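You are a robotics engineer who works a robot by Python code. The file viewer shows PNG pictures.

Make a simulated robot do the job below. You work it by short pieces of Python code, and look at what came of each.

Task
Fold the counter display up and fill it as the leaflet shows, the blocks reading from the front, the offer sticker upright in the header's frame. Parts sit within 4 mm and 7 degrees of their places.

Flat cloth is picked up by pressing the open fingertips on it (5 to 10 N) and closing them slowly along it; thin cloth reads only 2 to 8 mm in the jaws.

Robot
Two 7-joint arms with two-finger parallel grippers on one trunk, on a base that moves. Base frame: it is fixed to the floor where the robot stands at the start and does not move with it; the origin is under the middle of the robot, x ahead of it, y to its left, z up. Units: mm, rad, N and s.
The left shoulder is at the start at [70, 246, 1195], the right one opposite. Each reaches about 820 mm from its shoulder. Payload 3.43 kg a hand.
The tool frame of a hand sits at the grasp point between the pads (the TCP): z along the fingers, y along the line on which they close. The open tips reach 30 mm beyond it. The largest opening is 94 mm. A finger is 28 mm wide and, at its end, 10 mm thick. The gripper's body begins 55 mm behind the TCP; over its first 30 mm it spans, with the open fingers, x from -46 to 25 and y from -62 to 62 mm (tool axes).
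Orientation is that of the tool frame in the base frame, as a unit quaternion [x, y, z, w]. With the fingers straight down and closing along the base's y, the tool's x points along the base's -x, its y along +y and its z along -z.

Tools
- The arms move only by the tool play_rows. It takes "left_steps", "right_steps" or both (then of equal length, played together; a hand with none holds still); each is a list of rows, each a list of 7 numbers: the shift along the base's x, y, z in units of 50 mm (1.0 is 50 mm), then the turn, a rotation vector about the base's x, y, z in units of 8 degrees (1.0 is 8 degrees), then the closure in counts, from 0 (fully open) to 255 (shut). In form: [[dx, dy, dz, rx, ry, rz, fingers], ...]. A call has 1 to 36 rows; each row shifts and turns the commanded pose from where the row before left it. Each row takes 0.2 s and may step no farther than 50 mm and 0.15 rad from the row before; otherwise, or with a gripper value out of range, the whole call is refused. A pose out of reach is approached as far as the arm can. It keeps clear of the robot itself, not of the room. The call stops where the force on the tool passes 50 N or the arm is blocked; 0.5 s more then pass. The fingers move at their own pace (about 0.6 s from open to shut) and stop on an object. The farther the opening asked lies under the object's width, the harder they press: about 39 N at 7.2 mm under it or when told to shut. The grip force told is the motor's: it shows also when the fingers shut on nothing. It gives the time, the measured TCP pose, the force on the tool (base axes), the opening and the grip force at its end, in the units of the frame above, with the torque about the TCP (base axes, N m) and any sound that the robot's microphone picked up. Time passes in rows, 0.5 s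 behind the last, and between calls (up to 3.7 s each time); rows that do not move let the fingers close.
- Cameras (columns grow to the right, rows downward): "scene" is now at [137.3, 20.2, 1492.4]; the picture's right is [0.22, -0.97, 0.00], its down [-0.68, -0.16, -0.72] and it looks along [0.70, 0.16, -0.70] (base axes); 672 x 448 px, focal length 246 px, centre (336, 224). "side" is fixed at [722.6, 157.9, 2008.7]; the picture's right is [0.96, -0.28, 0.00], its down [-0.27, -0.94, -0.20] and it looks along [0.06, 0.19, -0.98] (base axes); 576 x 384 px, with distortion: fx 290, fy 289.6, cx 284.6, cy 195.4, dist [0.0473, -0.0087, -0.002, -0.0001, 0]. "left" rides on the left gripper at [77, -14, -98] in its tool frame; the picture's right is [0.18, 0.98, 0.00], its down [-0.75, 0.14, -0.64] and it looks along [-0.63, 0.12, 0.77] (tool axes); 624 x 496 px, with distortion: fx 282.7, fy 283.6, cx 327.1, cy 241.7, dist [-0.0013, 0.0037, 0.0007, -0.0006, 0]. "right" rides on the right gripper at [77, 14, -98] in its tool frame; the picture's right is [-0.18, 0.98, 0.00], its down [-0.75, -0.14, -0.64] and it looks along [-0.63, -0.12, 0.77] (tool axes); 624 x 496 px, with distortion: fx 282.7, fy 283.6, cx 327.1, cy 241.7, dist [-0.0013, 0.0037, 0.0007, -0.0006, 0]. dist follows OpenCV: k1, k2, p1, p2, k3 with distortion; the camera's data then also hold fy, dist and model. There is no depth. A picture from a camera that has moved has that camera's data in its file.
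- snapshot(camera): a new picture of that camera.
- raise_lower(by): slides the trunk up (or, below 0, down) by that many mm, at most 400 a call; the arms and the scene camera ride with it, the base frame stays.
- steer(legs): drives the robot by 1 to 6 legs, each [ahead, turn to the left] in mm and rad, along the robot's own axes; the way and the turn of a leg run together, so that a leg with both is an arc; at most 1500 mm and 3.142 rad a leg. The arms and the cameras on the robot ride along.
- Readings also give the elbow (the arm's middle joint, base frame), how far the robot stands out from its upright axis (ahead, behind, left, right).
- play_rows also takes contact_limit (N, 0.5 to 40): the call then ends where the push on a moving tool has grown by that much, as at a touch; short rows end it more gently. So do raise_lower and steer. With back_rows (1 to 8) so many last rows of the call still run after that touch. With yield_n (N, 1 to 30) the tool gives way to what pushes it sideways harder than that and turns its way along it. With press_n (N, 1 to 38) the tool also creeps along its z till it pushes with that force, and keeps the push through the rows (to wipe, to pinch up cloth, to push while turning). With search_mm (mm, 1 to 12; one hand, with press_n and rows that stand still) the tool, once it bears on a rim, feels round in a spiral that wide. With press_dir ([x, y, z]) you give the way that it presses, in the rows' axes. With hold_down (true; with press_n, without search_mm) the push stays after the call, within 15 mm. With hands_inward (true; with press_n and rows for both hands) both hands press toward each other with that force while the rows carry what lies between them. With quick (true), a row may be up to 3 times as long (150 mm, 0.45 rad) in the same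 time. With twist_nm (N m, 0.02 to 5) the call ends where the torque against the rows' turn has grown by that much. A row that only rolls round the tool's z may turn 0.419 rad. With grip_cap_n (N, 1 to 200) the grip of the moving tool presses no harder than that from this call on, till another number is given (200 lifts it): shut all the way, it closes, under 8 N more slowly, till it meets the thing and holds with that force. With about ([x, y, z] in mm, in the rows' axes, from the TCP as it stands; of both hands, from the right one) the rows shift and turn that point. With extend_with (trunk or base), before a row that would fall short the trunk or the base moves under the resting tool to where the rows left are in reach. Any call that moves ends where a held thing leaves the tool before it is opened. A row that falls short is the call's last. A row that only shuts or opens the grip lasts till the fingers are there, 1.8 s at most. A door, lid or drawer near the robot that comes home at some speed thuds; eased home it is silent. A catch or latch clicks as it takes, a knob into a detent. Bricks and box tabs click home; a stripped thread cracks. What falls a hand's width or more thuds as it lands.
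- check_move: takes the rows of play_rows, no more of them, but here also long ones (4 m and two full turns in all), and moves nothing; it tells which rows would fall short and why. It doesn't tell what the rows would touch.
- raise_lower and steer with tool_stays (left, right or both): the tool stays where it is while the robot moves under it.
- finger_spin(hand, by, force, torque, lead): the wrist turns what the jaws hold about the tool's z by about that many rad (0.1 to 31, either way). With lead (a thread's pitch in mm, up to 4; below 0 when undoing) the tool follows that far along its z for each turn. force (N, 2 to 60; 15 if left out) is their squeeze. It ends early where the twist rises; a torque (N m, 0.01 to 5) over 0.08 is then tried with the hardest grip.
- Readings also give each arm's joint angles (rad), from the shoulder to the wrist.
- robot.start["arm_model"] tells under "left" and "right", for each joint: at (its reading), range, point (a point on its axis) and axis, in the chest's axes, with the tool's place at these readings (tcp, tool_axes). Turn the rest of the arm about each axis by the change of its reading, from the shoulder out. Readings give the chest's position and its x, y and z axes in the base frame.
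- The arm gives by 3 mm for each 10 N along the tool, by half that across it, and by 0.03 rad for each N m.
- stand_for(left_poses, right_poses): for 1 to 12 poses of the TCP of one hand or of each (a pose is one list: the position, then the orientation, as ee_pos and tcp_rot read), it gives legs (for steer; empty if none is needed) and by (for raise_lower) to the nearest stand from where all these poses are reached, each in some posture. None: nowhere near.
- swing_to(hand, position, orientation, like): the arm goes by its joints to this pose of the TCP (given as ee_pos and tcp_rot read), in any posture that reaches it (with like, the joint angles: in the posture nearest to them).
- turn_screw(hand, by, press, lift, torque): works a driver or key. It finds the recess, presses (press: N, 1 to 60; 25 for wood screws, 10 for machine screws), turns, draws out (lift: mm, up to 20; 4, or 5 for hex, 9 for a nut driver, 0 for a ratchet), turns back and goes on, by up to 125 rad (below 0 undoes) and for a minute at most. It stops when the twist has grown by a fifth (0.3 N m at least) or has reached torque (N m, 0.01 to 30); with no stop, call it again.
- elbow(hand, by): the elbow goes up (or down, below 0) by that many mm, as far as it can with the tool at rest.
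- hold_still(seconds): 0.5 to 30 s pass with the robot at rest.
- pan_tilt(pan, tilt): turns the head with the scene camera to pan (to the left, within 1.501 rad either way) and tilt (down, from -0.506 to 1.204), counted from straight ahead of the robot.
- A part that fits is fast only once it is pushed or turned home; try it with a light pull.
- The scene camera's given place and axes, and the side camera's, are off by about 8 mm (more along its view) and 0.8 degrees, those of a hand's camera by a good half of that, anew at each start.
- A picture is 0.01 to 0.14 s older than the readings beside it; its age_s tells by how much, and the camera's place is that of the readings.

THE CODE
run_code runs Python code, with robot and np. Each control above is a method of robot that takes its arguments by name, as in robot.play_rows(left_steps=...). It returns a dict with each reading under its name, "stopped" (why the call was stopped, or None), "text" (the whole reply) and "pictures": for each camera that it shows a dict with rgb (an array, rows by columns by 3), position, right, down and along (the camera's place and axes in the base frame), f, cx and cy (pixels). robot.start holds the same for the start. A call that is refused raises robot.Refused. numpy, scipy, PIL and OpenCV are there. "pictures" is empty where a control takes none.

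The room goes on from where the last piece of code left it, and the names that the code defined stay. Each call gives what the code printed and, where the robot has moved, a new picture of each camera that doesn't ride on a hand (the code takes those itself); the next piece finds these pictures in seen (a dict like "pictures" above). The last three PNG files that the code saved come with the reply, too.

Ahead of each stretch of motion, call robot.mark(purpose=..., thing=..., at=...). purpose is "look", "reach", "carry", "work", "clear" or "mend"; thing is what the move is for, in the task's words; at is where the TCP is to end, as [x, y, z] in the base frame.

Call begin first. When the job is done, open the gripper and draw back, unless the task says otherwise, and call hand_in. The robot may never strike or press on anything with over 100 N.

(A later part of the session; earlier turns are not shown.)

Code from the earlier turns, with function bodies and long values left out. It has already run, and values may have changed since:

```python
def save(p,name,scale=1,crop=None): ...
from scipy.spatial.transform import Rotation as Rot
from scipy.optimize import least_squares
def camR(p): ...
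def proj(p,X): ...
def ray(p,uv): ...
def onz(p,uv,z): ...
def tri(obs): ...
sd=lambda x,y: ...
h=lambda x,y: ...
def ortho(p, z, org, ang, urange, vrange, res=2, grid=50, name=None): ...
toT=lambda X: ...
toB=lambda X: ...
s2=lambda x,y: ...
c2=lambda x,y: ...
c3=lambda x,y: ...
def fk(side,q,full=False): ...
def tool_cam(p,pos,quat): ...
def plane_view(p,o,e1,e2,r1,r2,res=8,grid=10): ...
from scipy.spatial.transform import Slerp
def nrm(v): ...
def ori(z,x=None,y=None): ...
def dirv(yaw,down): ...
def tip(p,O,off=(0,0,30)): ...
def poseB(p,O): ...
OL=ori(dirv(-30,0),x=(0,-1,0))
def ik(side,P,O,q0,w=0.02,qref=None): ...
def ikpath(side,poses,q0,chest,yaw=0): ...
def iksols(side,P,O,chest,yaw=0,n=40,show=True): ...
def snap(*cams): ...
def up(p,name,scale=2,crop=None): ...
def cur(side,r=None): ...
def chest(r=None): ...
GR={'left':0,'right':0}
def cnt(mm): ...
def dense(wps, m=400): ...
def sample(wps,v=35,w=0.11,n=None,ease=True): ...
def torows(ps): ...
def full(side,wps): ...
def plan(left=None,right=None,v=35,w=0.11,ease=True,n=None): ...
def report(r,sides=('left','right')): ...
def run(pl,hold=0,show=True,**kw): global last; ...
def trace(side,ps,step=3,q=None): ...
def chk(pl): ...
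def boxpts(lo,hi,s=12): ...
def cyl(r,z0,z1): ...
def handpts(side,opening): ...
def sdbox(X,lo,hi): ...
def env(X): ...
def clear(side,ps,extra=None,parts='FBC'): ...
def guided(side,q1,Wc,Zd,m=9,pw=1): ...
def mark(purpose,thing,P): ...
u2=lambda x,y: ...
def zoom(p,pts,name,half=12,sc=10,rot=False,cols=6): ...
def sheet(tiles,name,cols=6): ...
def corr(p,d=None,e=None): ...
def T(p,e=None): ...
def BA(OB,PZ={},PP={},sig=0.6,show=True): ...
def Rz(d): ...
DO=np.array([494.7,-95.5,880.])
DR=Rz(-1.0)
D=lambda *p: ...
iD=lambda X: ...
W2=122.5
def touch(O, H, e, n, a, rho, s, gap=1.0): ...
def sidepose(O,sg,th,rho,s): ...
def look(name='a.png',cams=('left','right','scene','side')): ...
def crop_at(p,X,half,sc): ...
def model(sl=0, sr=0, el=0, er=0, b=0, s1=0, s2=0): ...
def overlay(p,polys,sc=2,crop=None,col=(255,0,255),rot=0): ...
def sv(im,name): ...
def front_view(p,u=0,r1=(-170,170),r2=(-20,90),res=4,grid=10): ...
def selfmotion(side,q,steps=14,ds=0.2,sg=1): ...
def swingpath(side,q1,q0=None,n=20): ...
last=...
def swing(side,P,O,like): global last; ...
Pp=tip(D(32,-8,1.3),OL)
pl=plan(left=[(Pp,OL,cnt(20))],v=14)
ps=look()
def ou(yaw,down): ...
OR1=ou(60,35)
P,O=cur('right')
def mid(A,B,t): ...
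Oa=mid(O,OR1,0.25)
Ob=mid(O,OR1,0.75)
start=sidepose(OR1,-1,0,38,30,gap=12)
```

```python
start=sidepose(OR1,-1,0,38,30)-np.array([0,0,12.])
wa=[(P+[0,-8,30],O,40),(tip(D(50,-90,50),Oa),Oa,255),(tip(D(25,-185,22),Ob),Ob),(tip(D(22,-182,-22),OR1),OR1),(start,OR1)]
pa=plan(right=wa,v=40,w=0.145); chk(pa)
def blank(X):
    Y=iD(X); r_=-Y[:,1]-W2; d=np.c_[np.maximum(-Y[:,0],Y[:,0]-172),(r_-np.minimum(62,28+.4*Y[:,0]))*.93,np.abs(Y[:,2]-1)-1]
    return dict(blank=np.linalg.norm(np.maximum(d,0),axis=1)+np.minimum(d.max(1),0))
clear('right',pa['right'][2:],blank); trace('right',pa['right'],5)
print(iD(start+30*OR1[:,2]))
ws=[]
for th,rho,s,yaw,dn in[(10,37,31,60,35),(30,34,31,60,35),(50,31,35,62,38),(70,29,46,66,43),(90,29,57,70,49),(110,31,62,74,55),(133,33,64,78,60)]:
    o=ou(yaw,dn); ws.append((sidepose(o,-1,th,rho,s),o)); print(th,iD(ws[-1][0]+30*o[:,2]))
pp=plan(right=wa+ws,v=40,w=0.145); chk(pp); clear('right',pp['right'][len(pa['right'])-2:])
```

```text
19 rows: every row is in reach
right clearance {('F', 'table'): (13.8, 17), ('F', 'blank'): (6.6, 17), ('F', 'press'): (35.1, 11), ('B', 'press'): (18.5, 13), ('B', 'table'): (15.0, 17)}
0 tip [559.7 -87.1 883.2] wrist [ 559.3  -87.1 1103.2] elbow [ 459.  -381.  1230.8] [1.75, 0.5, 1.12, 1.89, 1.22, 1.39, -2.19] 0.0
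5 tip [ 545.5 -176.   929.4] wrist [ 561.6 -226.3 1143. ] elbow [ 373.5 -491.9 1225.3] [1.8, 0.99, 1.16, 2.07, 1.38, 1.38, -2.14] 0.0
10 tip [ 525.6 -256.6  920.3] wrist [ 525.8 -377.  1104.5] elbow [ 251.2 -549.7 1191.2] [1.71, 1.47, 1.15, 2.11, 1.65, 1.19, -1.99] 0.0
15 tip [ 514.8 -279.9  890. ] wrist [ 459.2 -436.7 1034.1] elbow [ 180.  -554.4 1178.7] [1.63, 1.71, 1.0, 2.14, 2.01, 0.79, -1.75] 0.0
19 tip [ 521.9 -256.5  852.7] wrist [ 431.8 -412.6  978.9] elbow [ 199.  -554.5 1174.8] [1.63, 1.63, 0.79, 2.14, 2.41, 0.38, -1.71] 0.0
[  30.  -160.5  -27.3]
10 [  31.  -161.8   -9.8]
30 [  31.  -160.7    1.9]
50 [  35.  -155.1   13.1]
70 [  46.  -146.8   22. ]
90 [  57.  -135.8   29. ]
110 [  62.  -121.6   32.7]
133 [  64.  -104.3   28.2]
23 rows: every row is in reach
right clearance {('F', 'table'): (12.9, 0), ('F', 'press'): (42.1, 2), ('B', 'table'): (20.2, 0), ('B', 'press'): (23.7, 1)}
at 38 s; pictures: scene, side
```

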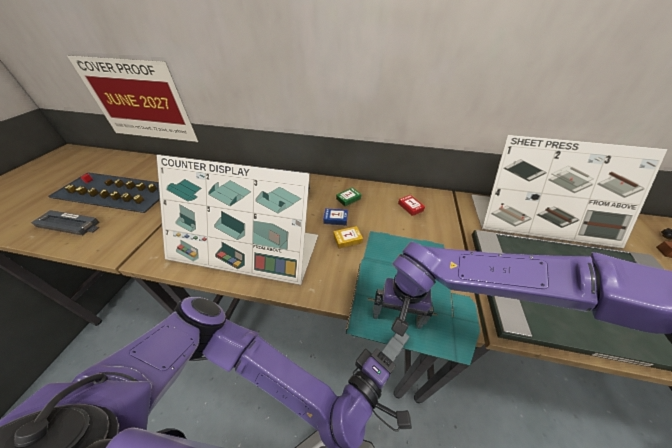

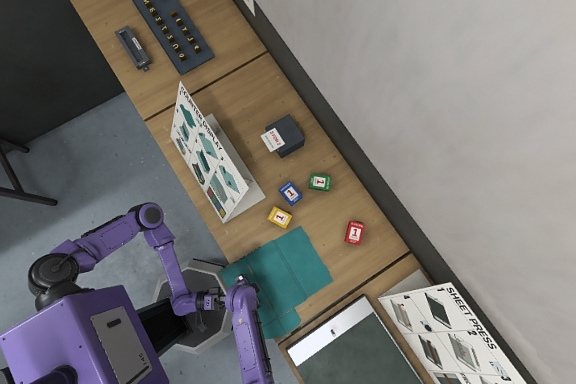

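```python
OR1=ou(70,46)
Oa=mid(O,OR1,0.3);Ob=mid(O,OR1,0.8)
start=sidepose(OR1,-1,0,39,33)-np.array([0,0,19.])
wa=[(P+[0,-8,30],O,40),(tip(D(50,-95,48),Oa),Oa,255),(tip(D(32,-180,20),Ob),Ob),(tip(D(31,-179,-20),OR1),OR1),(start,OR1)]
pa=plan(right=wa,v=36,w=0.145); chk(pa)
clear('right',pa['right'][2:],blank); trace('right',pa['right'],5)
print(iD(start+30*OR1[:,2]))
ws=[]
for th,rho,s,yaw,dn in[(10,38,33,70,46),(30,35,33,70,46),(50,32,37,70,46),(70,30,47,72,48),(90,30,57,74,52),(110,32,62,76,56),(133,33,64,78,60)]:
    o=ou(yaw,dn); ws.append((sidepose(o,-1,th,rho,s),o)); print(th,iD(ws[-1][0]+30*o[:,2]))
pp=plan(right=wa+ws,v=40,w=0.145); chk(pp); clear('right',pp['right'][len(pa['right'])-2:])
```

```text
18 rows: every row is in reach
right clearance {('F', 'table'): (10.3, 16), ('F', 'blank'): (3.9, 14), ('F', 'press'): (29.4, 11), ('B', 'press'): (1.9, 16), ('B', 'table'): (-2.8, 16), ('B', 'blank'): (56.2, 16)}
0 tip [559.7 -87.1 883.2] wrist [ 559.3  -87.1 1103.2] elbow [ 459.  -381.  1230.8] [1.75, 0.5, 1.12, 1.89, 1.22, 1.39, -2.19] 0.0
5 tip [ 547.1 -171.4  926.9] wrist [ 563.8 -211.1 1142.7] elbow [ 385.1 -481.7 1229.5] [1.81, 0.94, 1.15, 2.05, 1.36, 1.4, -2.11] 0.0
10 tip [ 530.3 -251.6  919.4] wrist [ 539.  -353.2 1114.3] elbow [ 275.2 -543.9 1196.7] [1.74, 1.38, 1.15, 2.1, 1.55, 1.27, -1.89] 0.0
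15 tip [ 522.7 -275.3  886. ] wrist [ 486.6 -415.3 1051.8] elbow [ 210.1 -554.5 1181.9] [1.64, 1.61, 1.06, 2.12, 1.8, 0.89, -1.51] 0.0
18 tip [ 524.9 -257.6  846.7] wrist [ 472.6 -401.2 1004.9] elbow [ 228.4 -552.8 1178.4] [1.56, 1.54, 0.97, 2.1, 1.91, 0.61, -1.35] 0.0
[  33.  -161.5  -33.3]
10 [  33.  -162.7   -8.9]
30 [  33.  -161.4    2.6]
50 [  37.  -155.9   13.8]
70 [  47.  -147.3   22.9]
90 [  57. -136.   30.]
110 [  62.  -121.4   33.6]
133 [  64.  -104.3   28.2]
21 rows: every row is in reach
right clearance {('F', 'table'): (10.6, 0), ('F', 'press'): (39.1, 1), ('B', 'table'): (8.9, 0), ('B', 'press'): (6.7, 0)}
at 38 s; pictures: scene, side
```

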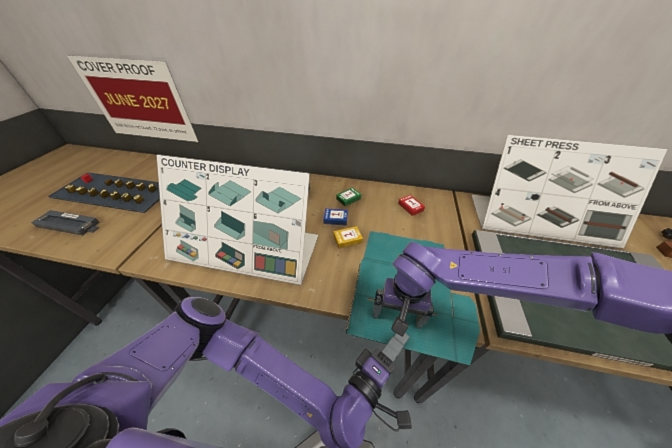

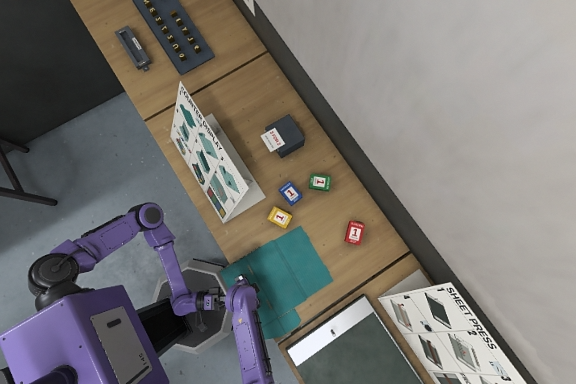

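```python
def approach(yaw,dn,s=30):
    o=ou(yaw,dn); Oa=mid(O,o,0.3);Ob=mid(O,o,0.8)
    st_=sidepose(o,-1,0,38,s)-np.array([0,0,4+14*np.tan(np.radians(dn))])
    return [(P+[0,-8,30],O,40),(tip(D(50,-95,48),Oa),Oa,255),(tip(D(24,-182,20),Ob),Ob),(tip(D(22,-179,-20),o),o),(st_,o)]
for yaw,dn in((60,35),(55,42),(50,45),(45,40)):
    wa=approach(yaw,dn); pa=plan(right=wa,v=36,w=0.145); print(yaw,dn); clear('right',pa['right'][2:],blank); trace('right',pa['right'],50)
SEC=np.array([[x,y,z] for x in(-14,14) for y,z in((-9.5,25),(9.5,25),(-7,30),(7,30),(-16,4),(16,4),(-17,-18),(17,-18))],float)
def earpose(O,sg,psi,rho=50,h=14,lean=0):
    p=np.radians(psi); d=DR@np.array([np.cos(p),-sg*np.sin(p),0]); n=DR@np.array([-np.sin(p),-sg*np.cos(p),0])
    c=O@np.array([0,0,30.]); m=((SEC@O.T-c)@n).max()
    return D(103,sg*W2,h)+d*rho-n*(m+1)-c
def ev(yawx,tilt): # fingers down, tips leaning toward the robot by tilt; camera toward yawx
    return ori((-np.sin(np.radians(tilt)),0,-np.cos(np.radians(tilt))),x=dirv(yawx,0))
wa=approach(55,40)
ws=[]
for th,rho,s,yaw,dn in[(10,37,31,55,40),(30,34,32,55,40),(50,31,37,58,42),(70,30,47,62,46),(90,30,57,68,51),(110,32,62,73,56),(133,33,64,78,60)]:
    o=ou(yaw,dn); ws.append((sidepose(o,-1,th,rho,s),o))
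for yx in(90,135):
    we=[(earpose(ev(yx,t),-1,a),ev(yx,t)) for a,t in((-10,0),(45,8),(90,16),(136,18))]
    wf=[(tip(D(150,100,80),ev(yx,0)),ev(yx,0))]+[(earpose(ev(yx,t),1,a),ev(yx,t)) for a,t in((-10,0),(45,4),(90,12),(136,18))]
    allw=full('right',wa+ws+we+wf); print(yx,robot.check_move(right_steps=torows(allw))['text'])
```

```text
60 35
right clearance {('F', 'table'): (13.8, 17), ('F', 'blank'): (8.1, 17), ('F', 'press'): (36.7, 11), ('B', 'press'): (20.0, 17), ('B', 'table'): (14.6, 17)}
0 tip [559.7 -87.1 883.2] wrist [ 559.3  -87.1 1103.2] elbow [ 459.  -381.  1230.8] [1.75, 0.5, 1.12, 1.89, 1.22, 1.39, -2.19] 0.0
19 tip [ 521.9 -256.5  850.9] wrist [ 431.8 -412.6  977. ] elbow [ 200.7 -554.5 1175.1] [1.62, 1.62, 0.8, 2.14, 2.44, 0.38, -1.73] 0.0
55 42
right clearance {('F', 'table'): (12.9, 17), ('F', 'blank'): (5.5, 17), ('F', 'press'): (39.1, 11), ('B', 'press'): (24.3, 17), ('B', 'table'): (23.2, 17), ('B', 'blank'): (58.9, 17)}
0 tip [559.7 -87.1 883.2] wrist [ 559.3  -87.1 1103.2] elbow [ 459.  -381.  1230.8] [1.75, 0.5, 1.12, 1.89, 1.22, 1.39, -2.19] 0.0
19 tip [ 521.9 -256.5  848.6] wrist [ 428.1 -390.4  995.9] elbow [ 197.7 -554.6 1176.6] [1.57, 1.64, 0.88, 2.22, 1.73, 0.33, -0.94] 0.0
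50 45
right clearance {('F', 'table'): (12.4, 18), ('F', 'blank'): (4.9, 18), ('F', 'press'): (41.1, 12), ('B', 'press'): (28.9, 18), ('B', 'table'): (31.1, 18), ('B', 'blank'): (55.8, 18)}
0 tip [559.7 -87.1 883.2] wrist [ 559.3  -87.1 1103.2] elbow [ 459.  -381.  1230.8] [1.75, 0.5, 1.12, 1.89, 1.22, 1.39, -2.19] 0.0
20 tip [ 521.9 -256.5  847.6] wrist [ 421.9 -375.7 1003.1] elbow [ 196.5 -554.6 1176.1] [1.6, 1.64, 0.85, 2.28, 1.26, 0.34, -0.42] 0.0
45 40
right clearance {('F', 'table'): (13.1, 18), ('F', 'blank'): (4.1, 18), ('F', 'press'): (42.4, 12), ('B', 'press'): (37.2, 18), ('B', 'table'): (38.0, 18), ('B', 'blank'): (57.8, 18)}
0 tip [559.7 -87.1 883.2] wrist [ 559.3  -87.1 1103.2] elbow [ 459.  -381.  1230.8] [1.75, 0.5, 1.12, 1.89, 1.22, 1.39, -2.19] 0.0
20 tip [ 521.9 -256.5  849.3] wrist [ 402.7 -375.7  990.7] elbow [ 181.1 -553.8 1169.4] [1.74, 1.69, 0.66, 2.3, 1.04, 0.21, -0.15] 0.0
90 every row is in reach
135 every row is in reach
at 38 s; pictures: scene, side
```

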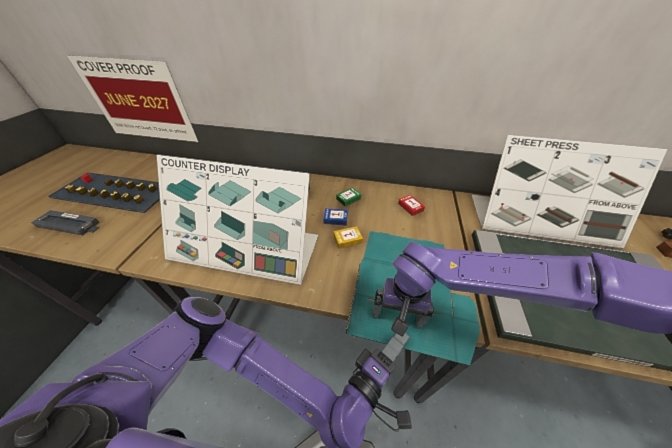

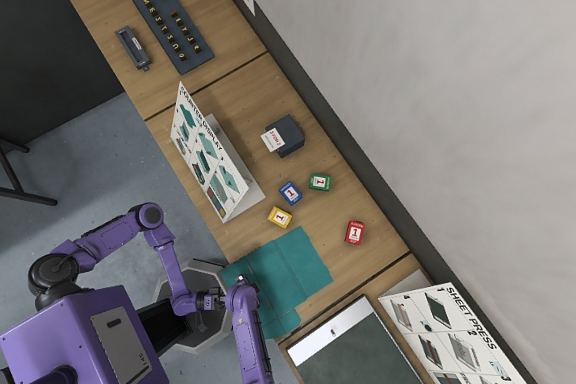

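```python
wa=approach(55,52); wa[2]=(tip(D(22,-184,20),wa[2][1]),wa[2][1]); wa[3]=(tip(D(20,-181,-22),wa[3][1]),wa[3][1])
pa=plan(right=wa,v=36,w=0.145); chk(pa); clear('right',pa['right'][2:],blank); trace('right',pa['right'],6)
mark('reach','right side flap of the display',wa[-1][0])
run(pa)
ps=look(); sv(overlay(ps['left'],model(sl=90),2,rot=-1),'a.png'); sv(overlay(ps['right'],model(sl=90),2),'c.png')
```

```text
19 rows: every row is in reach
right clearance {('F', 'table'): (11.9, 17), ('F', 'blank'): (3.6, 17), ('F', 'press'): (41.6, 11), ('B', 'press'): (20.2, 17), ('B', 'table'): (24.5, 17), ('B', 'blank'): (52.1, 17)}
0 tip [559.7 -87.1 883.2] wrist [ 559.3  -87.1 1103.2] elbow [ 459.  -381.  1230.8] [1.75, 0.5, 1.12, 1.89, 1.22, 1.39, -2.19] 0.0
6 tip [ 544.4 -185.4  927.8] wrist [ 553.1 -232.7 1142.5] elbow [ 365.  -498.5 1224.1] [1.81, 1.03, 1.15, 2.1, 1.33, 1.37, -1.95] 0.0
12 tip [ 519.  -269.8  912.6] wrist [ 495.5 -371.2 1106.5] elbow [ 225.5 -553.5 1187.5] [1.73, 1.56, 1.12, 2.23, 1.44, 1.14, -1.5] 0.0
18 tip [ 516.6 -266.5  849.7] wrist [ 438.9 -377.5 1023.1] elbow [ 199.3 -554.7 1177.7] [1.63, 1.64, 0.92, 2.27, 1.31, 0.57, -0.6] 0.0
19 tip [ 521.9 -256.5  844.5] wrist [ 444.2 -367.4 1017.9] elbow [ 215.7 -554.  1178.2] [1.62, 1.58, 0.91, 2.26, 1.26, 0.54, -0.51] 0.0
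t 42.3 stopped: None
  left TCP [498.7 -89.1 881.6] tip [ 524.7 -104.1  881.5] z [0.867, -0.498, -0.004] x [-0.498, -0.867, 0.002] F [ 0.  -0.2  0.2] M [-0.03, 0.01, 0.0] open 6.2 gf 38.8 q [0.84, 0.39, 1.16, 1.92, 2.62, -1.57, -2.37]
  right TCP [ 510.3 -269.9  864.6] tip [ 521.2 -254.8  841. ] z [0.361, 0.502, -0.786] x [0.452, 0.643, 0.618] F [-0.  -0.4  0.1] M [0.0, -0.02, -0.02] open 0.0 gf 30.1 q [1.66, 1.58, 0.85, 2.26, 1.23, 0.52, -0.48]
  >> right joints allow a turn about the tool's z of: [3.491, -2.443]
at 42 s; pictures: scene, side, a.png, c.png
```

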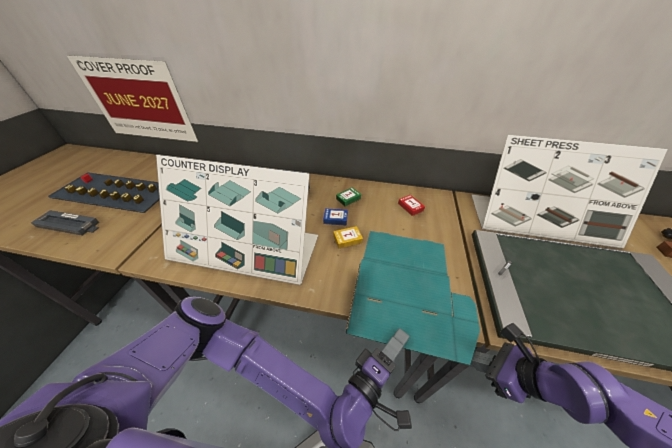

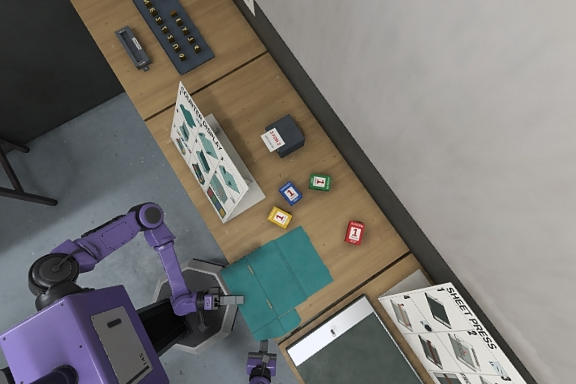

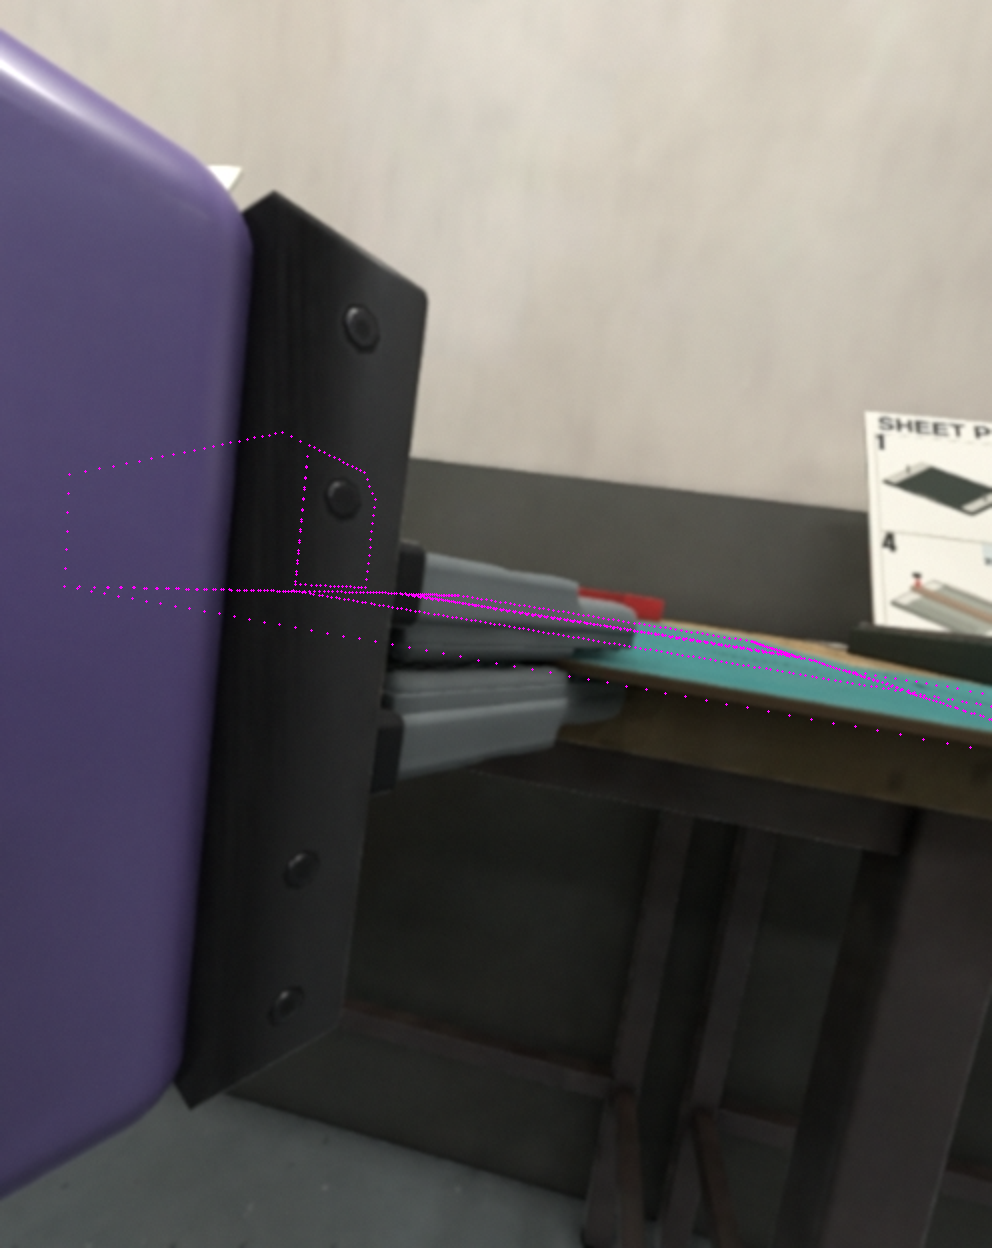

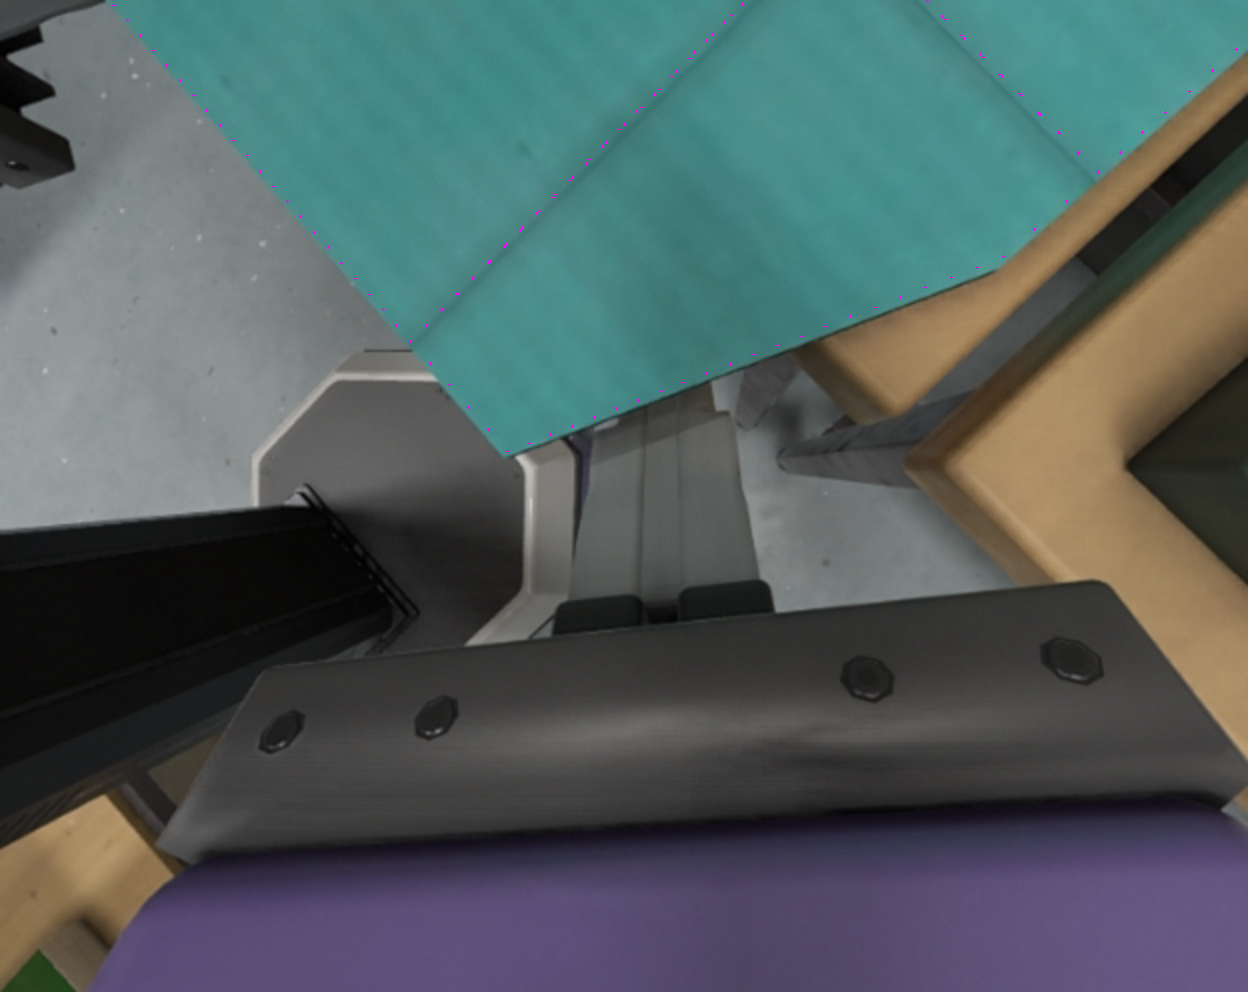

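```python
def cmd(side):
    P,O=cur(side); F=toT(last[side+'_wrist_force'])
    if np.linalg.norm(F)>2.5: Ft=O.T@F; P=P-O@(Ft*[.15,.15,.3])
    return P,O
def full(side,wps):
    P,O=cmd(side); g=GR[side]; out=[(P,O,g)]
    for w_ in wps:
        O=w_[1] if len(w_)>1 and w_[1] is not None else O; g=w_[2] if len(w_)>2 else g
        out.append((np.array(w_[0],float),O,g))
    return out
ws=[]
for th,rho,s,yaw,dn in[(5,38,30,55,52),(30,34,32,55,52),(50,31,36,56,52),(70,30,47,60,52),(90,30,57,66,54),(110,32,62,72,57),(126,33,64,76,60)]:
    o=ou(yaw,dn); ws.append((sidepose(o,-1,th,rho,s),o))
pl=plan(right=ws,v=10,w=0.08); chk(pl); clear('right',pl['right'])
mark('work','right side flap of the display',ws[-1][0])
run(pl,hold=2,contact_limit=15)
ps=look(); sv(overlay(ps['left'],model(sl=90,sr=126),2,rot=-1),'a.png'); sv(overlay(ps['right'],model(sl=90,sr=126),2),'c.png'); sv(overlay(ps['scene'],model(sl=90,sr=126),6,(330,220,510,380)),'b.png')
```

```text
14 rows: every row is in reach
right clearance {('F', 'table'): (11.8, 4), ('F', 'press'): (44.4, 8), ('B', 'table'): (23.4, 0), ('B', 'press'): (19.7, 0)}
t 47.7 stopped: None
  left TCP [499.2 -88.1 881.3] tip [ 525.3 -102.9  881.2] z [0.871, -0.492, -0.003] x [-0.492, -0.871, 0.003] F [2.2 4.3 1.2] M [-0.04, -0.02, 0.27] open 6.2 gf 39.2 q [0.84, 0.39, 1.16, 1.93, 2.62, -1.58, -2.38]
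  right TCP [ 553.5 -222.6  937.1] tip [ 557.1 -208.1  911.1] z [0.12, 0.486, -0.866] x [0.202, 0.842, 0.5] F [-1.2 -3.5  0.1] M [-0.03, -0.01, 0.04] open 0.0 gf 30.5 q [1.82, 1.29, 1.02, 2.15, 1.51, 0.96, -0.89]
  >> left_mean force: [-0.09, 3.75, 1.08]
  >> right_mean force: [-0.08, -3.5, -1.07]
  >> right joints allow a turn about the tool's z of: [3.84, -2.094]
at 48 s; pictures: scene, side, a.png, c.png, b.png
```

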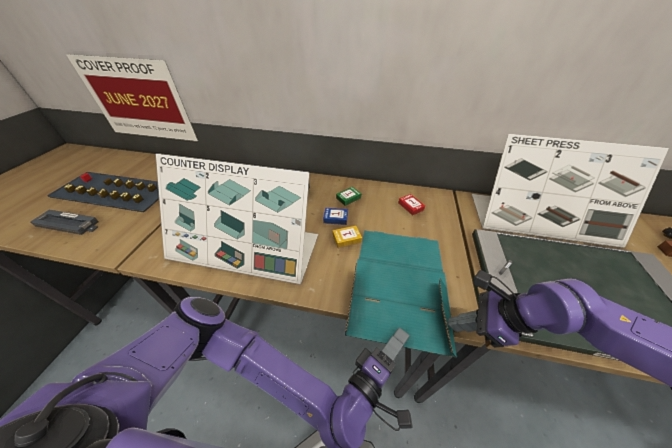

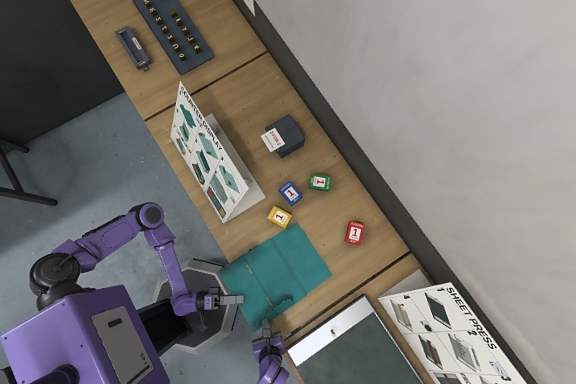

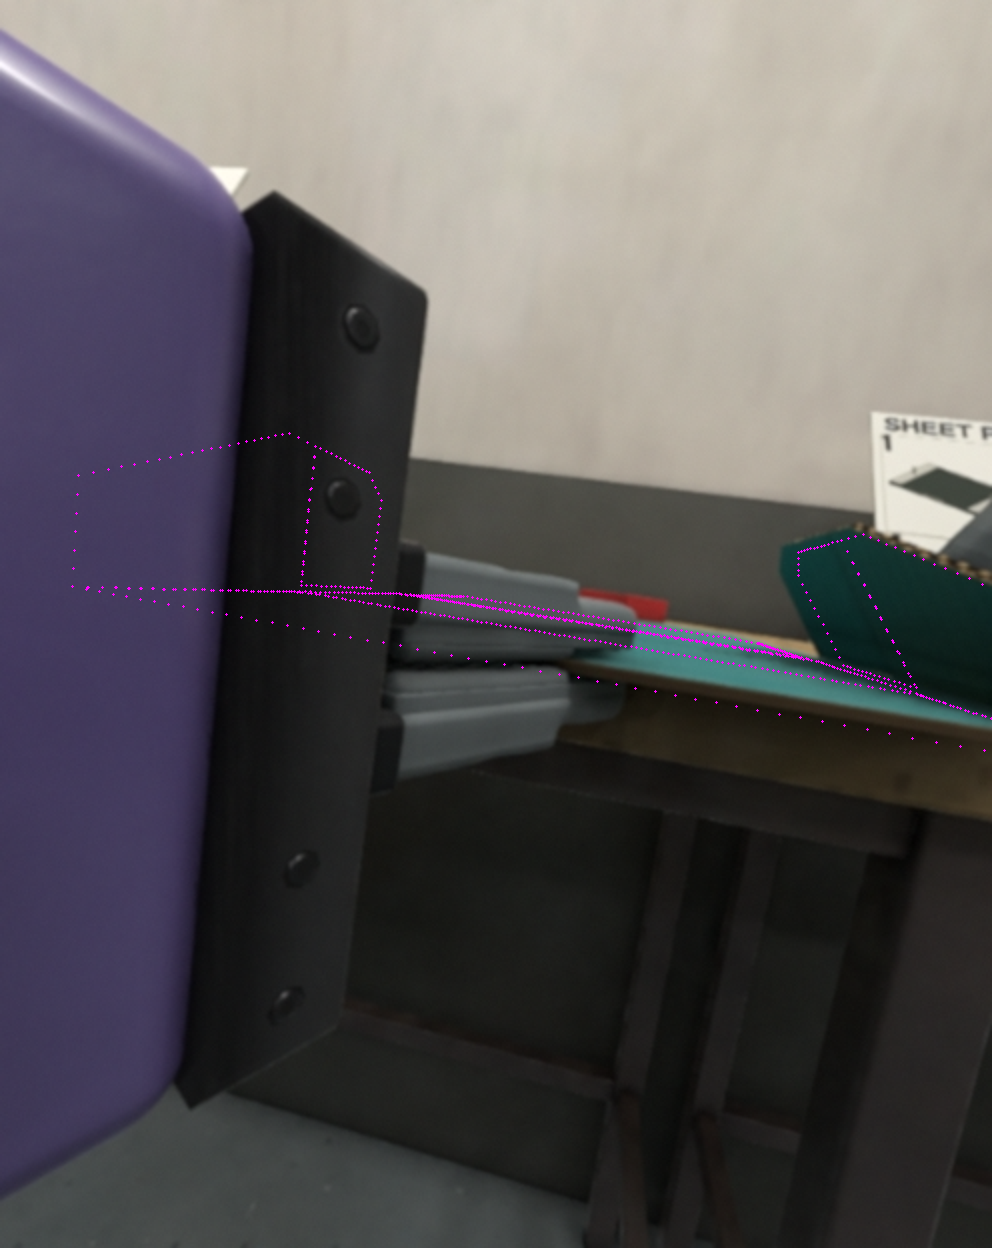

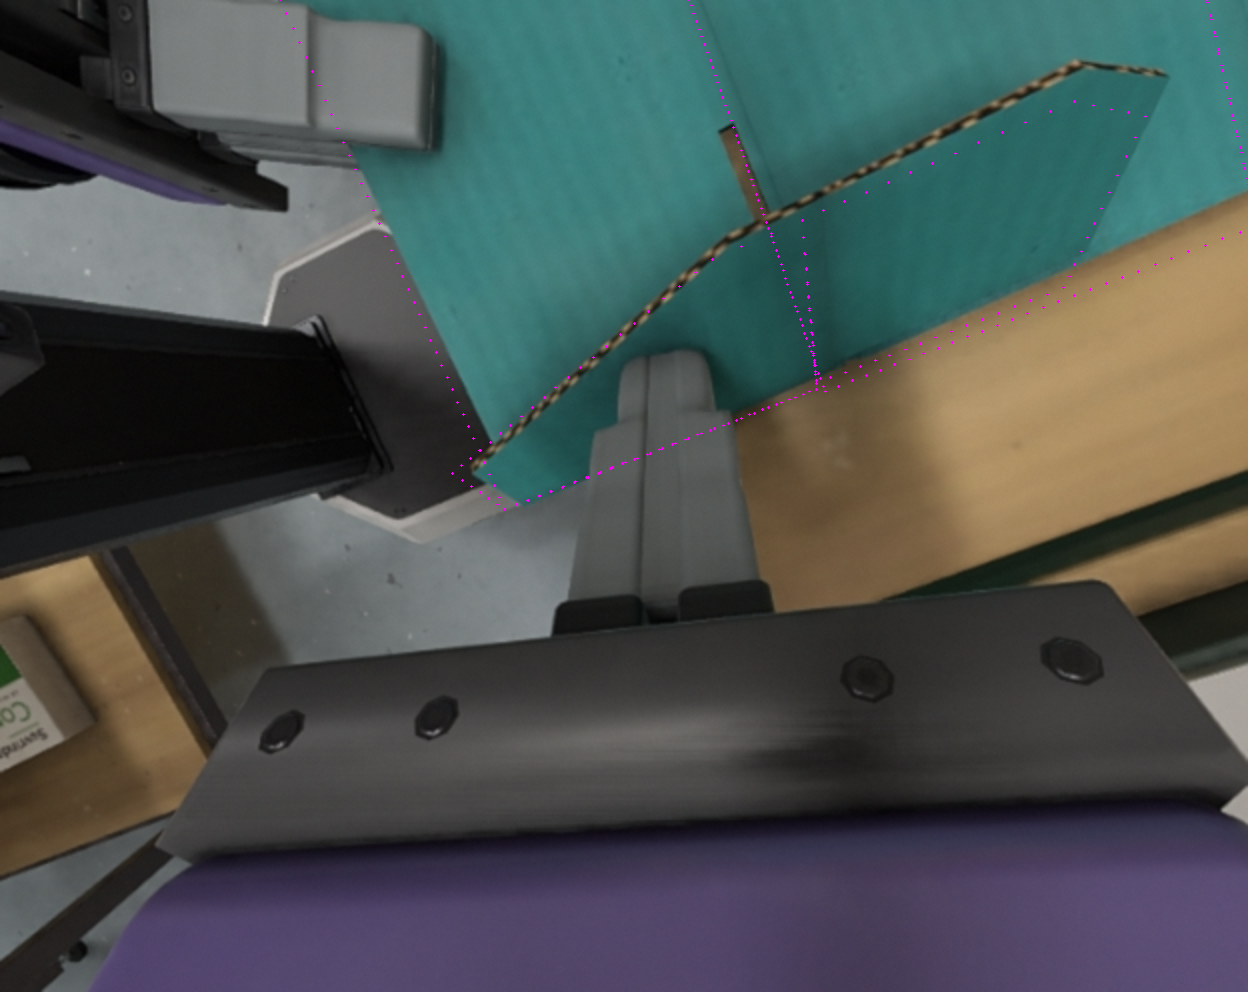

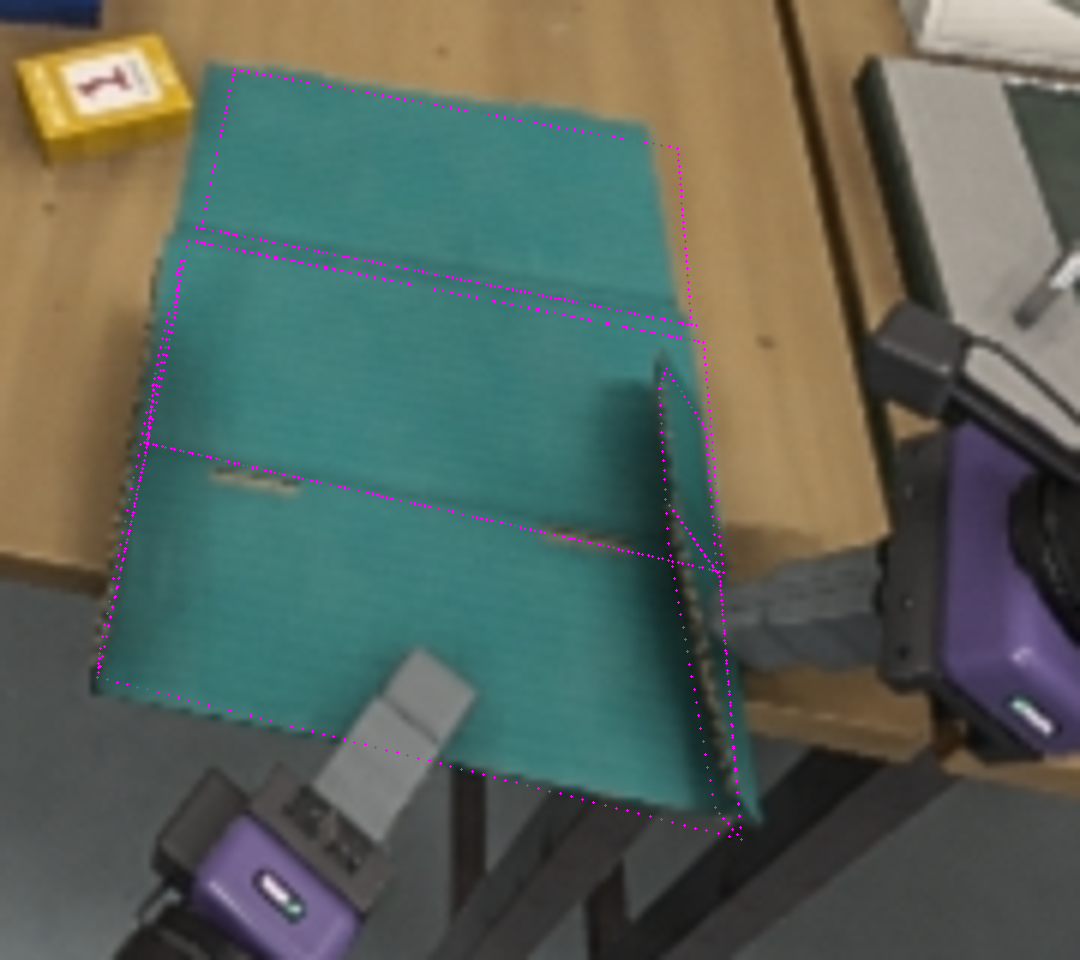

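```python
W2=123.; DEP=106.5
PAR=dict(u=494.7,v=-95.5,z=881.,yaw=-1.,pitch=0.,roll=0.,sl=90.,sr=126.,el=0.,er=0.,b=0.,s1=0.,s2=0.)
def frame(p): return np.array([p['u'],p['v'],p['z']]),Rot.from_euler('ZYX',[p['yaw'],-p['pitch'],p['roll']],degrees=True).as_matrix()
def mp(p,panel,a,b):
    if panel=='base': X=np.array([a,b,0.])
    elif panel in('sl','sr','el','er'):
        sg=1 if panel[1]=='l' else -1; t=np.radians(p['s'+panel[1]]); e=np.array([0,sg*np.cos(t),np.sin(t)]); n=np.array([0,-sg*np.sin(t),np.cos(t)]); H=np.array([0,sg*W2,0]); ux=np.array([1.,0,0])
        if panel[0]=='s': X=H+ux*a+e*b
        else: q=np.radians(p[panel]); X=H+ux*(DEP-3)+(ux*np.cos(q)+n*np.sin(q))*a+e*b
    else:
        H=np.array([DEP,0,0.]); t=0
        for nm,ln in(('b',117.5),('s1',7),('s2',115.5)):
            t+=np.radians(p[nm]); d=np.array([np.cos(t),0,np.sin(t)])
            if nm==panel: X=H+d*a+[0,b,0]; break
            H=H+d*ln
    o,Rm=frame(p); return o+Rm@X
OUT=[('base',[(0,W2),(DEP,W2),(DEP,-W2),(0,-W2)])]+[(s,[(0,0),(0,28.5),(85,62),(DEP-3,62),(DEP-3,0)]) for s in('sl','sr')]+[(s,[(0,3),(0,62),(52,62),(69,51),(69,3)]) for s in('el','er')]+[(n,[(0,w),(l_,w),(l_,-w),(0,-w)]) for n,l_,w in(('b',117.5,125),('s1',7,120.5),('s2',115.5,119))]
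OUT+=[('base',[(98.2,s*51.7),(102.8,s*51.7),(102.8,s*88),(98.2,s*88)]) for s in(1,-1)]
def mdl(**k):
    p=dict(PAR,**k); return [np.array([mp(p,n,*x) for x in o]) for n,o in OUT]
def setD():
    global DO,DR
    DO,DR=frame(PAR)
def fit(obs,free,apply=True):
    def f(x):
        p=dict(PAR,**dict(zip(free,x))); res=[]
        for pic,pan,ab,uv in obs:
            c=T(pic); w=1. if pic['name'] in('left','right') else .6
            if np.ndim(ab)==2:
                A,B=proj(c,[mp(p,pan,*ab[0]),mp(p,pan,*ab[1])]); d=nrm(B-A); res.append([w*(d[0]*(uv[1]-A[1])-d[1]*(uv[0]-A[0]))])
            else: res.append(w*(proj(c,mp(p,pan,*ab))[0]-uv))
        return np.concatenate(res)
    s=least_squares(f,[PAR[k] for k in free]); out={k:round(float(v),2) for k,v in zip(free,s.x)}; print(out,'res',s.fun)
    if apply: PAR.update(out); setD()
    return out
p=ps['right']
fit([(p,'base',(0,-W2),h(522,503)),(p,'sr',(0,28.5),h(475,468)),(p,'sr',(85,62),h(728,240)),(p,'er',(52,62),h(1077,65)),(p,'er',(69,51),h(1167,75)),(p,'base',(100.5,-51.7),h(727,129)),(p,'base',((0,0),(0,-100)),h(362,170)),(p,'base',((0,-W2),(100,-W2)),h(760,401))],['u','v','yaw','sr','er'])
sv(overlay(p,mdl(),2),'c.png'); sv(overlay(ps['side'],mdl(),8,(215,195,345,335)),'b.png')
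```

```text
{'u': 496.04, 'v': -95.89, 'yaw': 0.97, 'sr': 126.68, 'er': 0.46} res [-1.   1.7 -4.4  0.3 -0.3 -1.6  6.  -2.4 -3.1 -0.   0.2  3.8 -0.6 -1.4]
at 48 s; pictures: c.png, b.png
```

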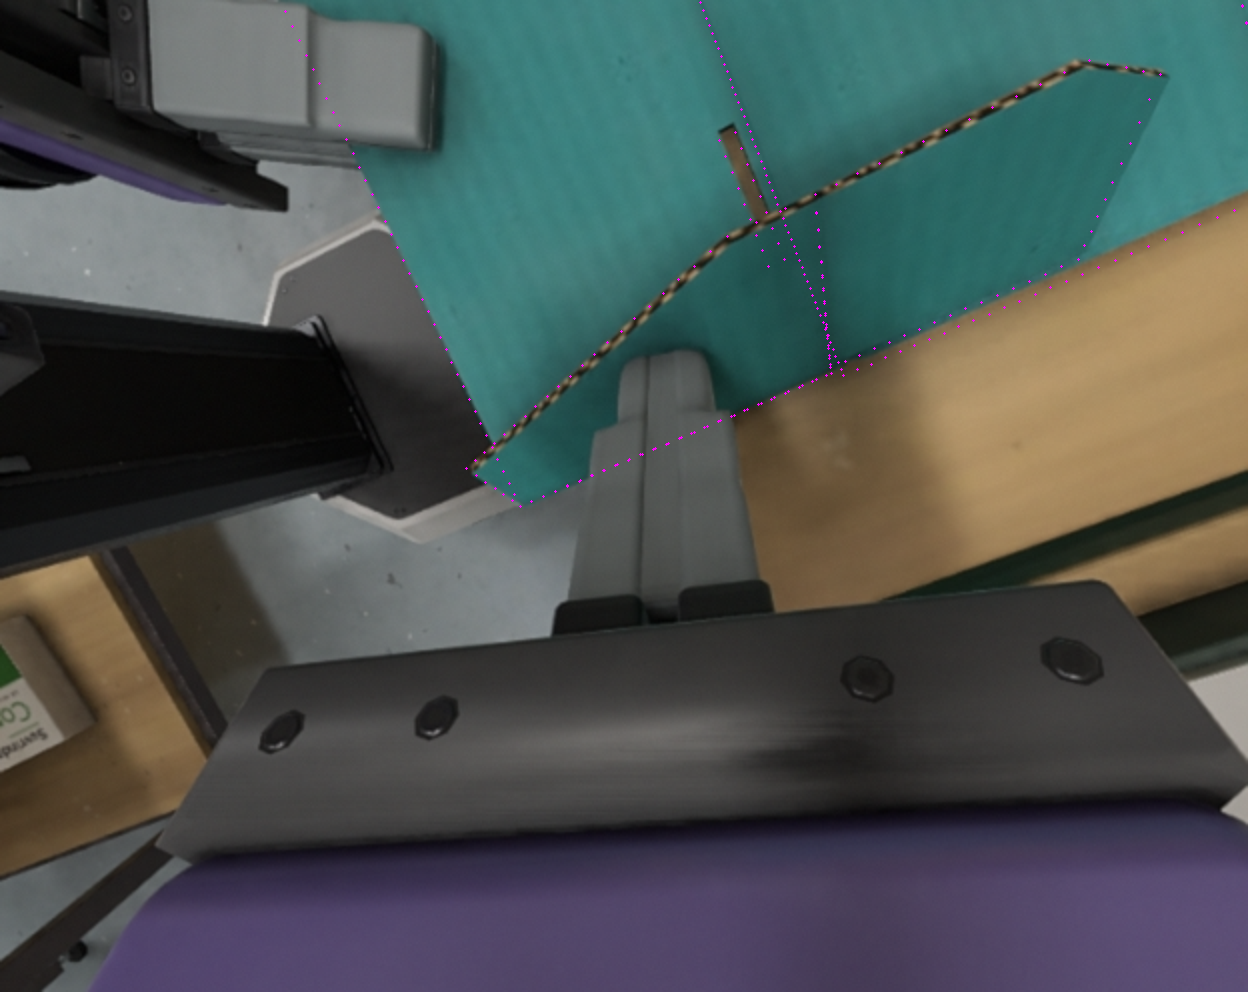

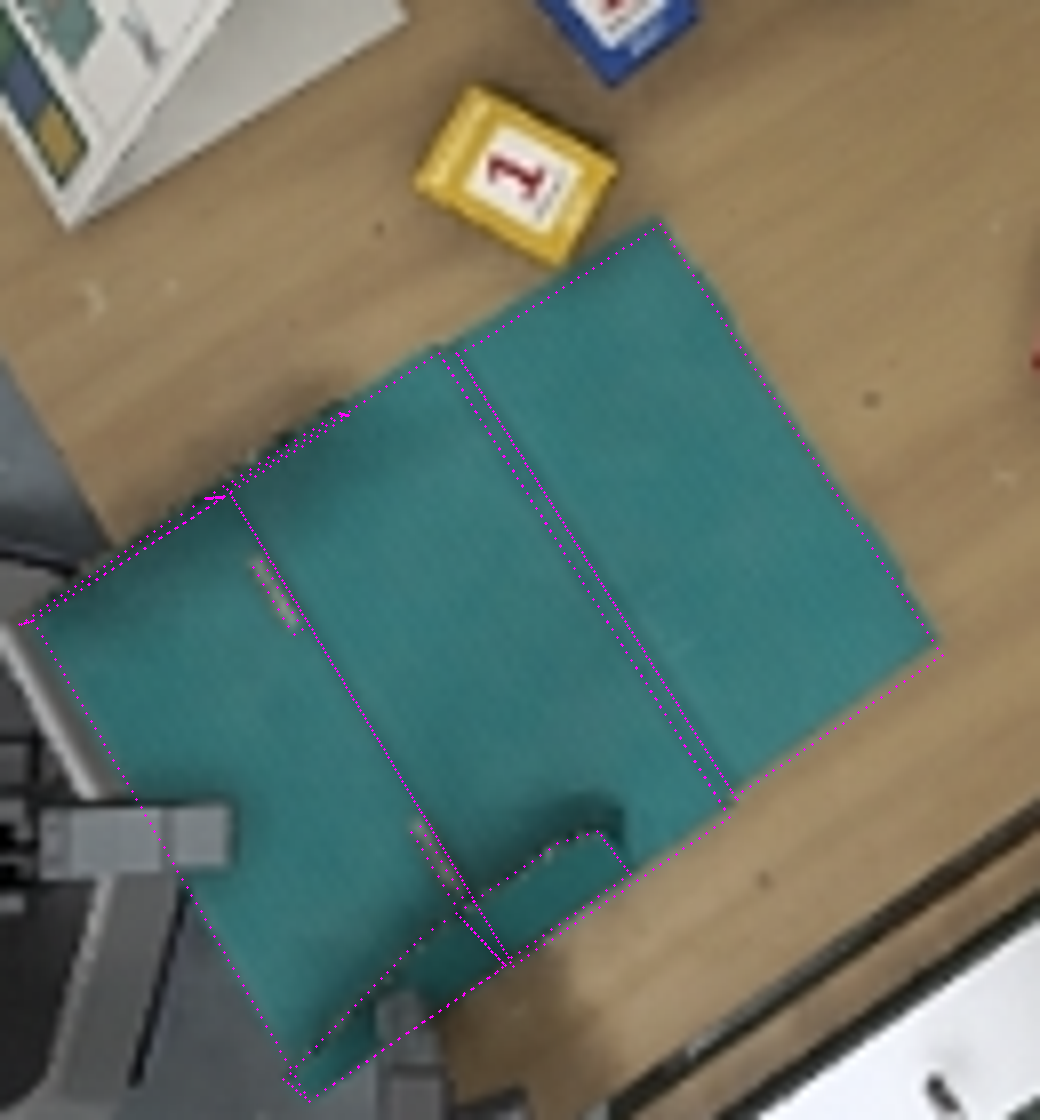

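```python
P,O=cmd('right')
g=P+np.array([-2,4.0,-3.4])
mark('work','right side flap of the display',g)
run(plan(right=[(g,O)],v=3,ease=False),hold=2)
pk=snap('right')
Oe=ev(100,0)
e0=earpose(Oe,-1,-14,rho=48)
wr=[(tip(D(66,-138,42),mid(O,Oe,0.3)),mid(O,Oe,0.3)),(tip(D(100,-152,28),mid(O,Oe,0.7)),mid(O,Oe,0.7)),(e0,Oe)]
pl=plan(right=wr,v=22,w=0.1); chk(pl); clear('right',pl['right'])
mark('reach','right ear of the display',e0)
run(pl)
ps=look(); sv(overlay(pk,mdl(sr=133),1.5),'a.png'); sv(overlay(ps['right'],mdl(sr=90),2),'c.png'); sv(overlay(ps['left'],mdl(sr=90),4,(220,0,400,200),rot=-1),'b.png')
```

```text
t 48.6 stopped: None
  left TCP [500.  -88.6 881.3] tip [ 526.  -103.6  881.3] z [0.867, -0.498, -0.001] x [-0.498, -0.867, 0.004] F [-0.   4.1  0.2] M [-0.01, -0.01, 0.13] open 6.2 gf 39.3 q [0.85, 0.39, 1.16, 1.93, 2.62, -1.57, -2.38]
  right TCP [ 553.  -218.2  935.2] tip [ 556.7 -203.6  909.2] z [0.123, 0.486, -0.865] x [0.205, 0.841, 0.501] F [ 1.  -3.7  0.7] M [-0.08, -0.01, -0.02] open 0.0 gf 29.9 q [1.81, 1.28, 1.02, 2.16, 1.5, 0.95, -0.87]
  >> left_mean force: [-1.76, 3.23, 0.8]
  >> right_mean force: [0.9, -3.34, -0.27]
  >> right joints allow a turn about the tool's z of: [3.84, -2.094]
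9 rows: every row is in reach
right clearance {('F', 'table'): (16.0, 9), ('B', 'press'): (54.3, 0), ('F', 'press'): (48.1, 8)}
t 50.9 stopped: None
  left TCP [499.7 -88.5 881.6] tip [ 525.7 -103.5  881.4] z [0.865, -0.502, -0.005] x [-0.502, -0.865, -0.0] F [ 0.4  1.  -0.5] M [-0.0, -0.05, -0.01] open 6.4 gf 39.2 q [0.85, 0.39, 1.16, 1.92, 2.62, -1.57, -2.37]
  right TCP [ 642.9 -246.7  923.6] tip [ 642.5 -246.7  893.6] z [-0.011, -0.002, -1.0] x [-0.171, 0.985, -0.0] F [-0.6 -0.2  0.3] M [-0.0, 0.03, 0.03] open 0.0 gf 30.4 q [1.85, 0.79, 0.99, 1.7, 1.33, 1.4, -1.32]
  >> right joints allow a turn about the tool's z of: [4.363, -1.571]
at 51 s; pictures: scene, side, a.png, c.png, b.png
```

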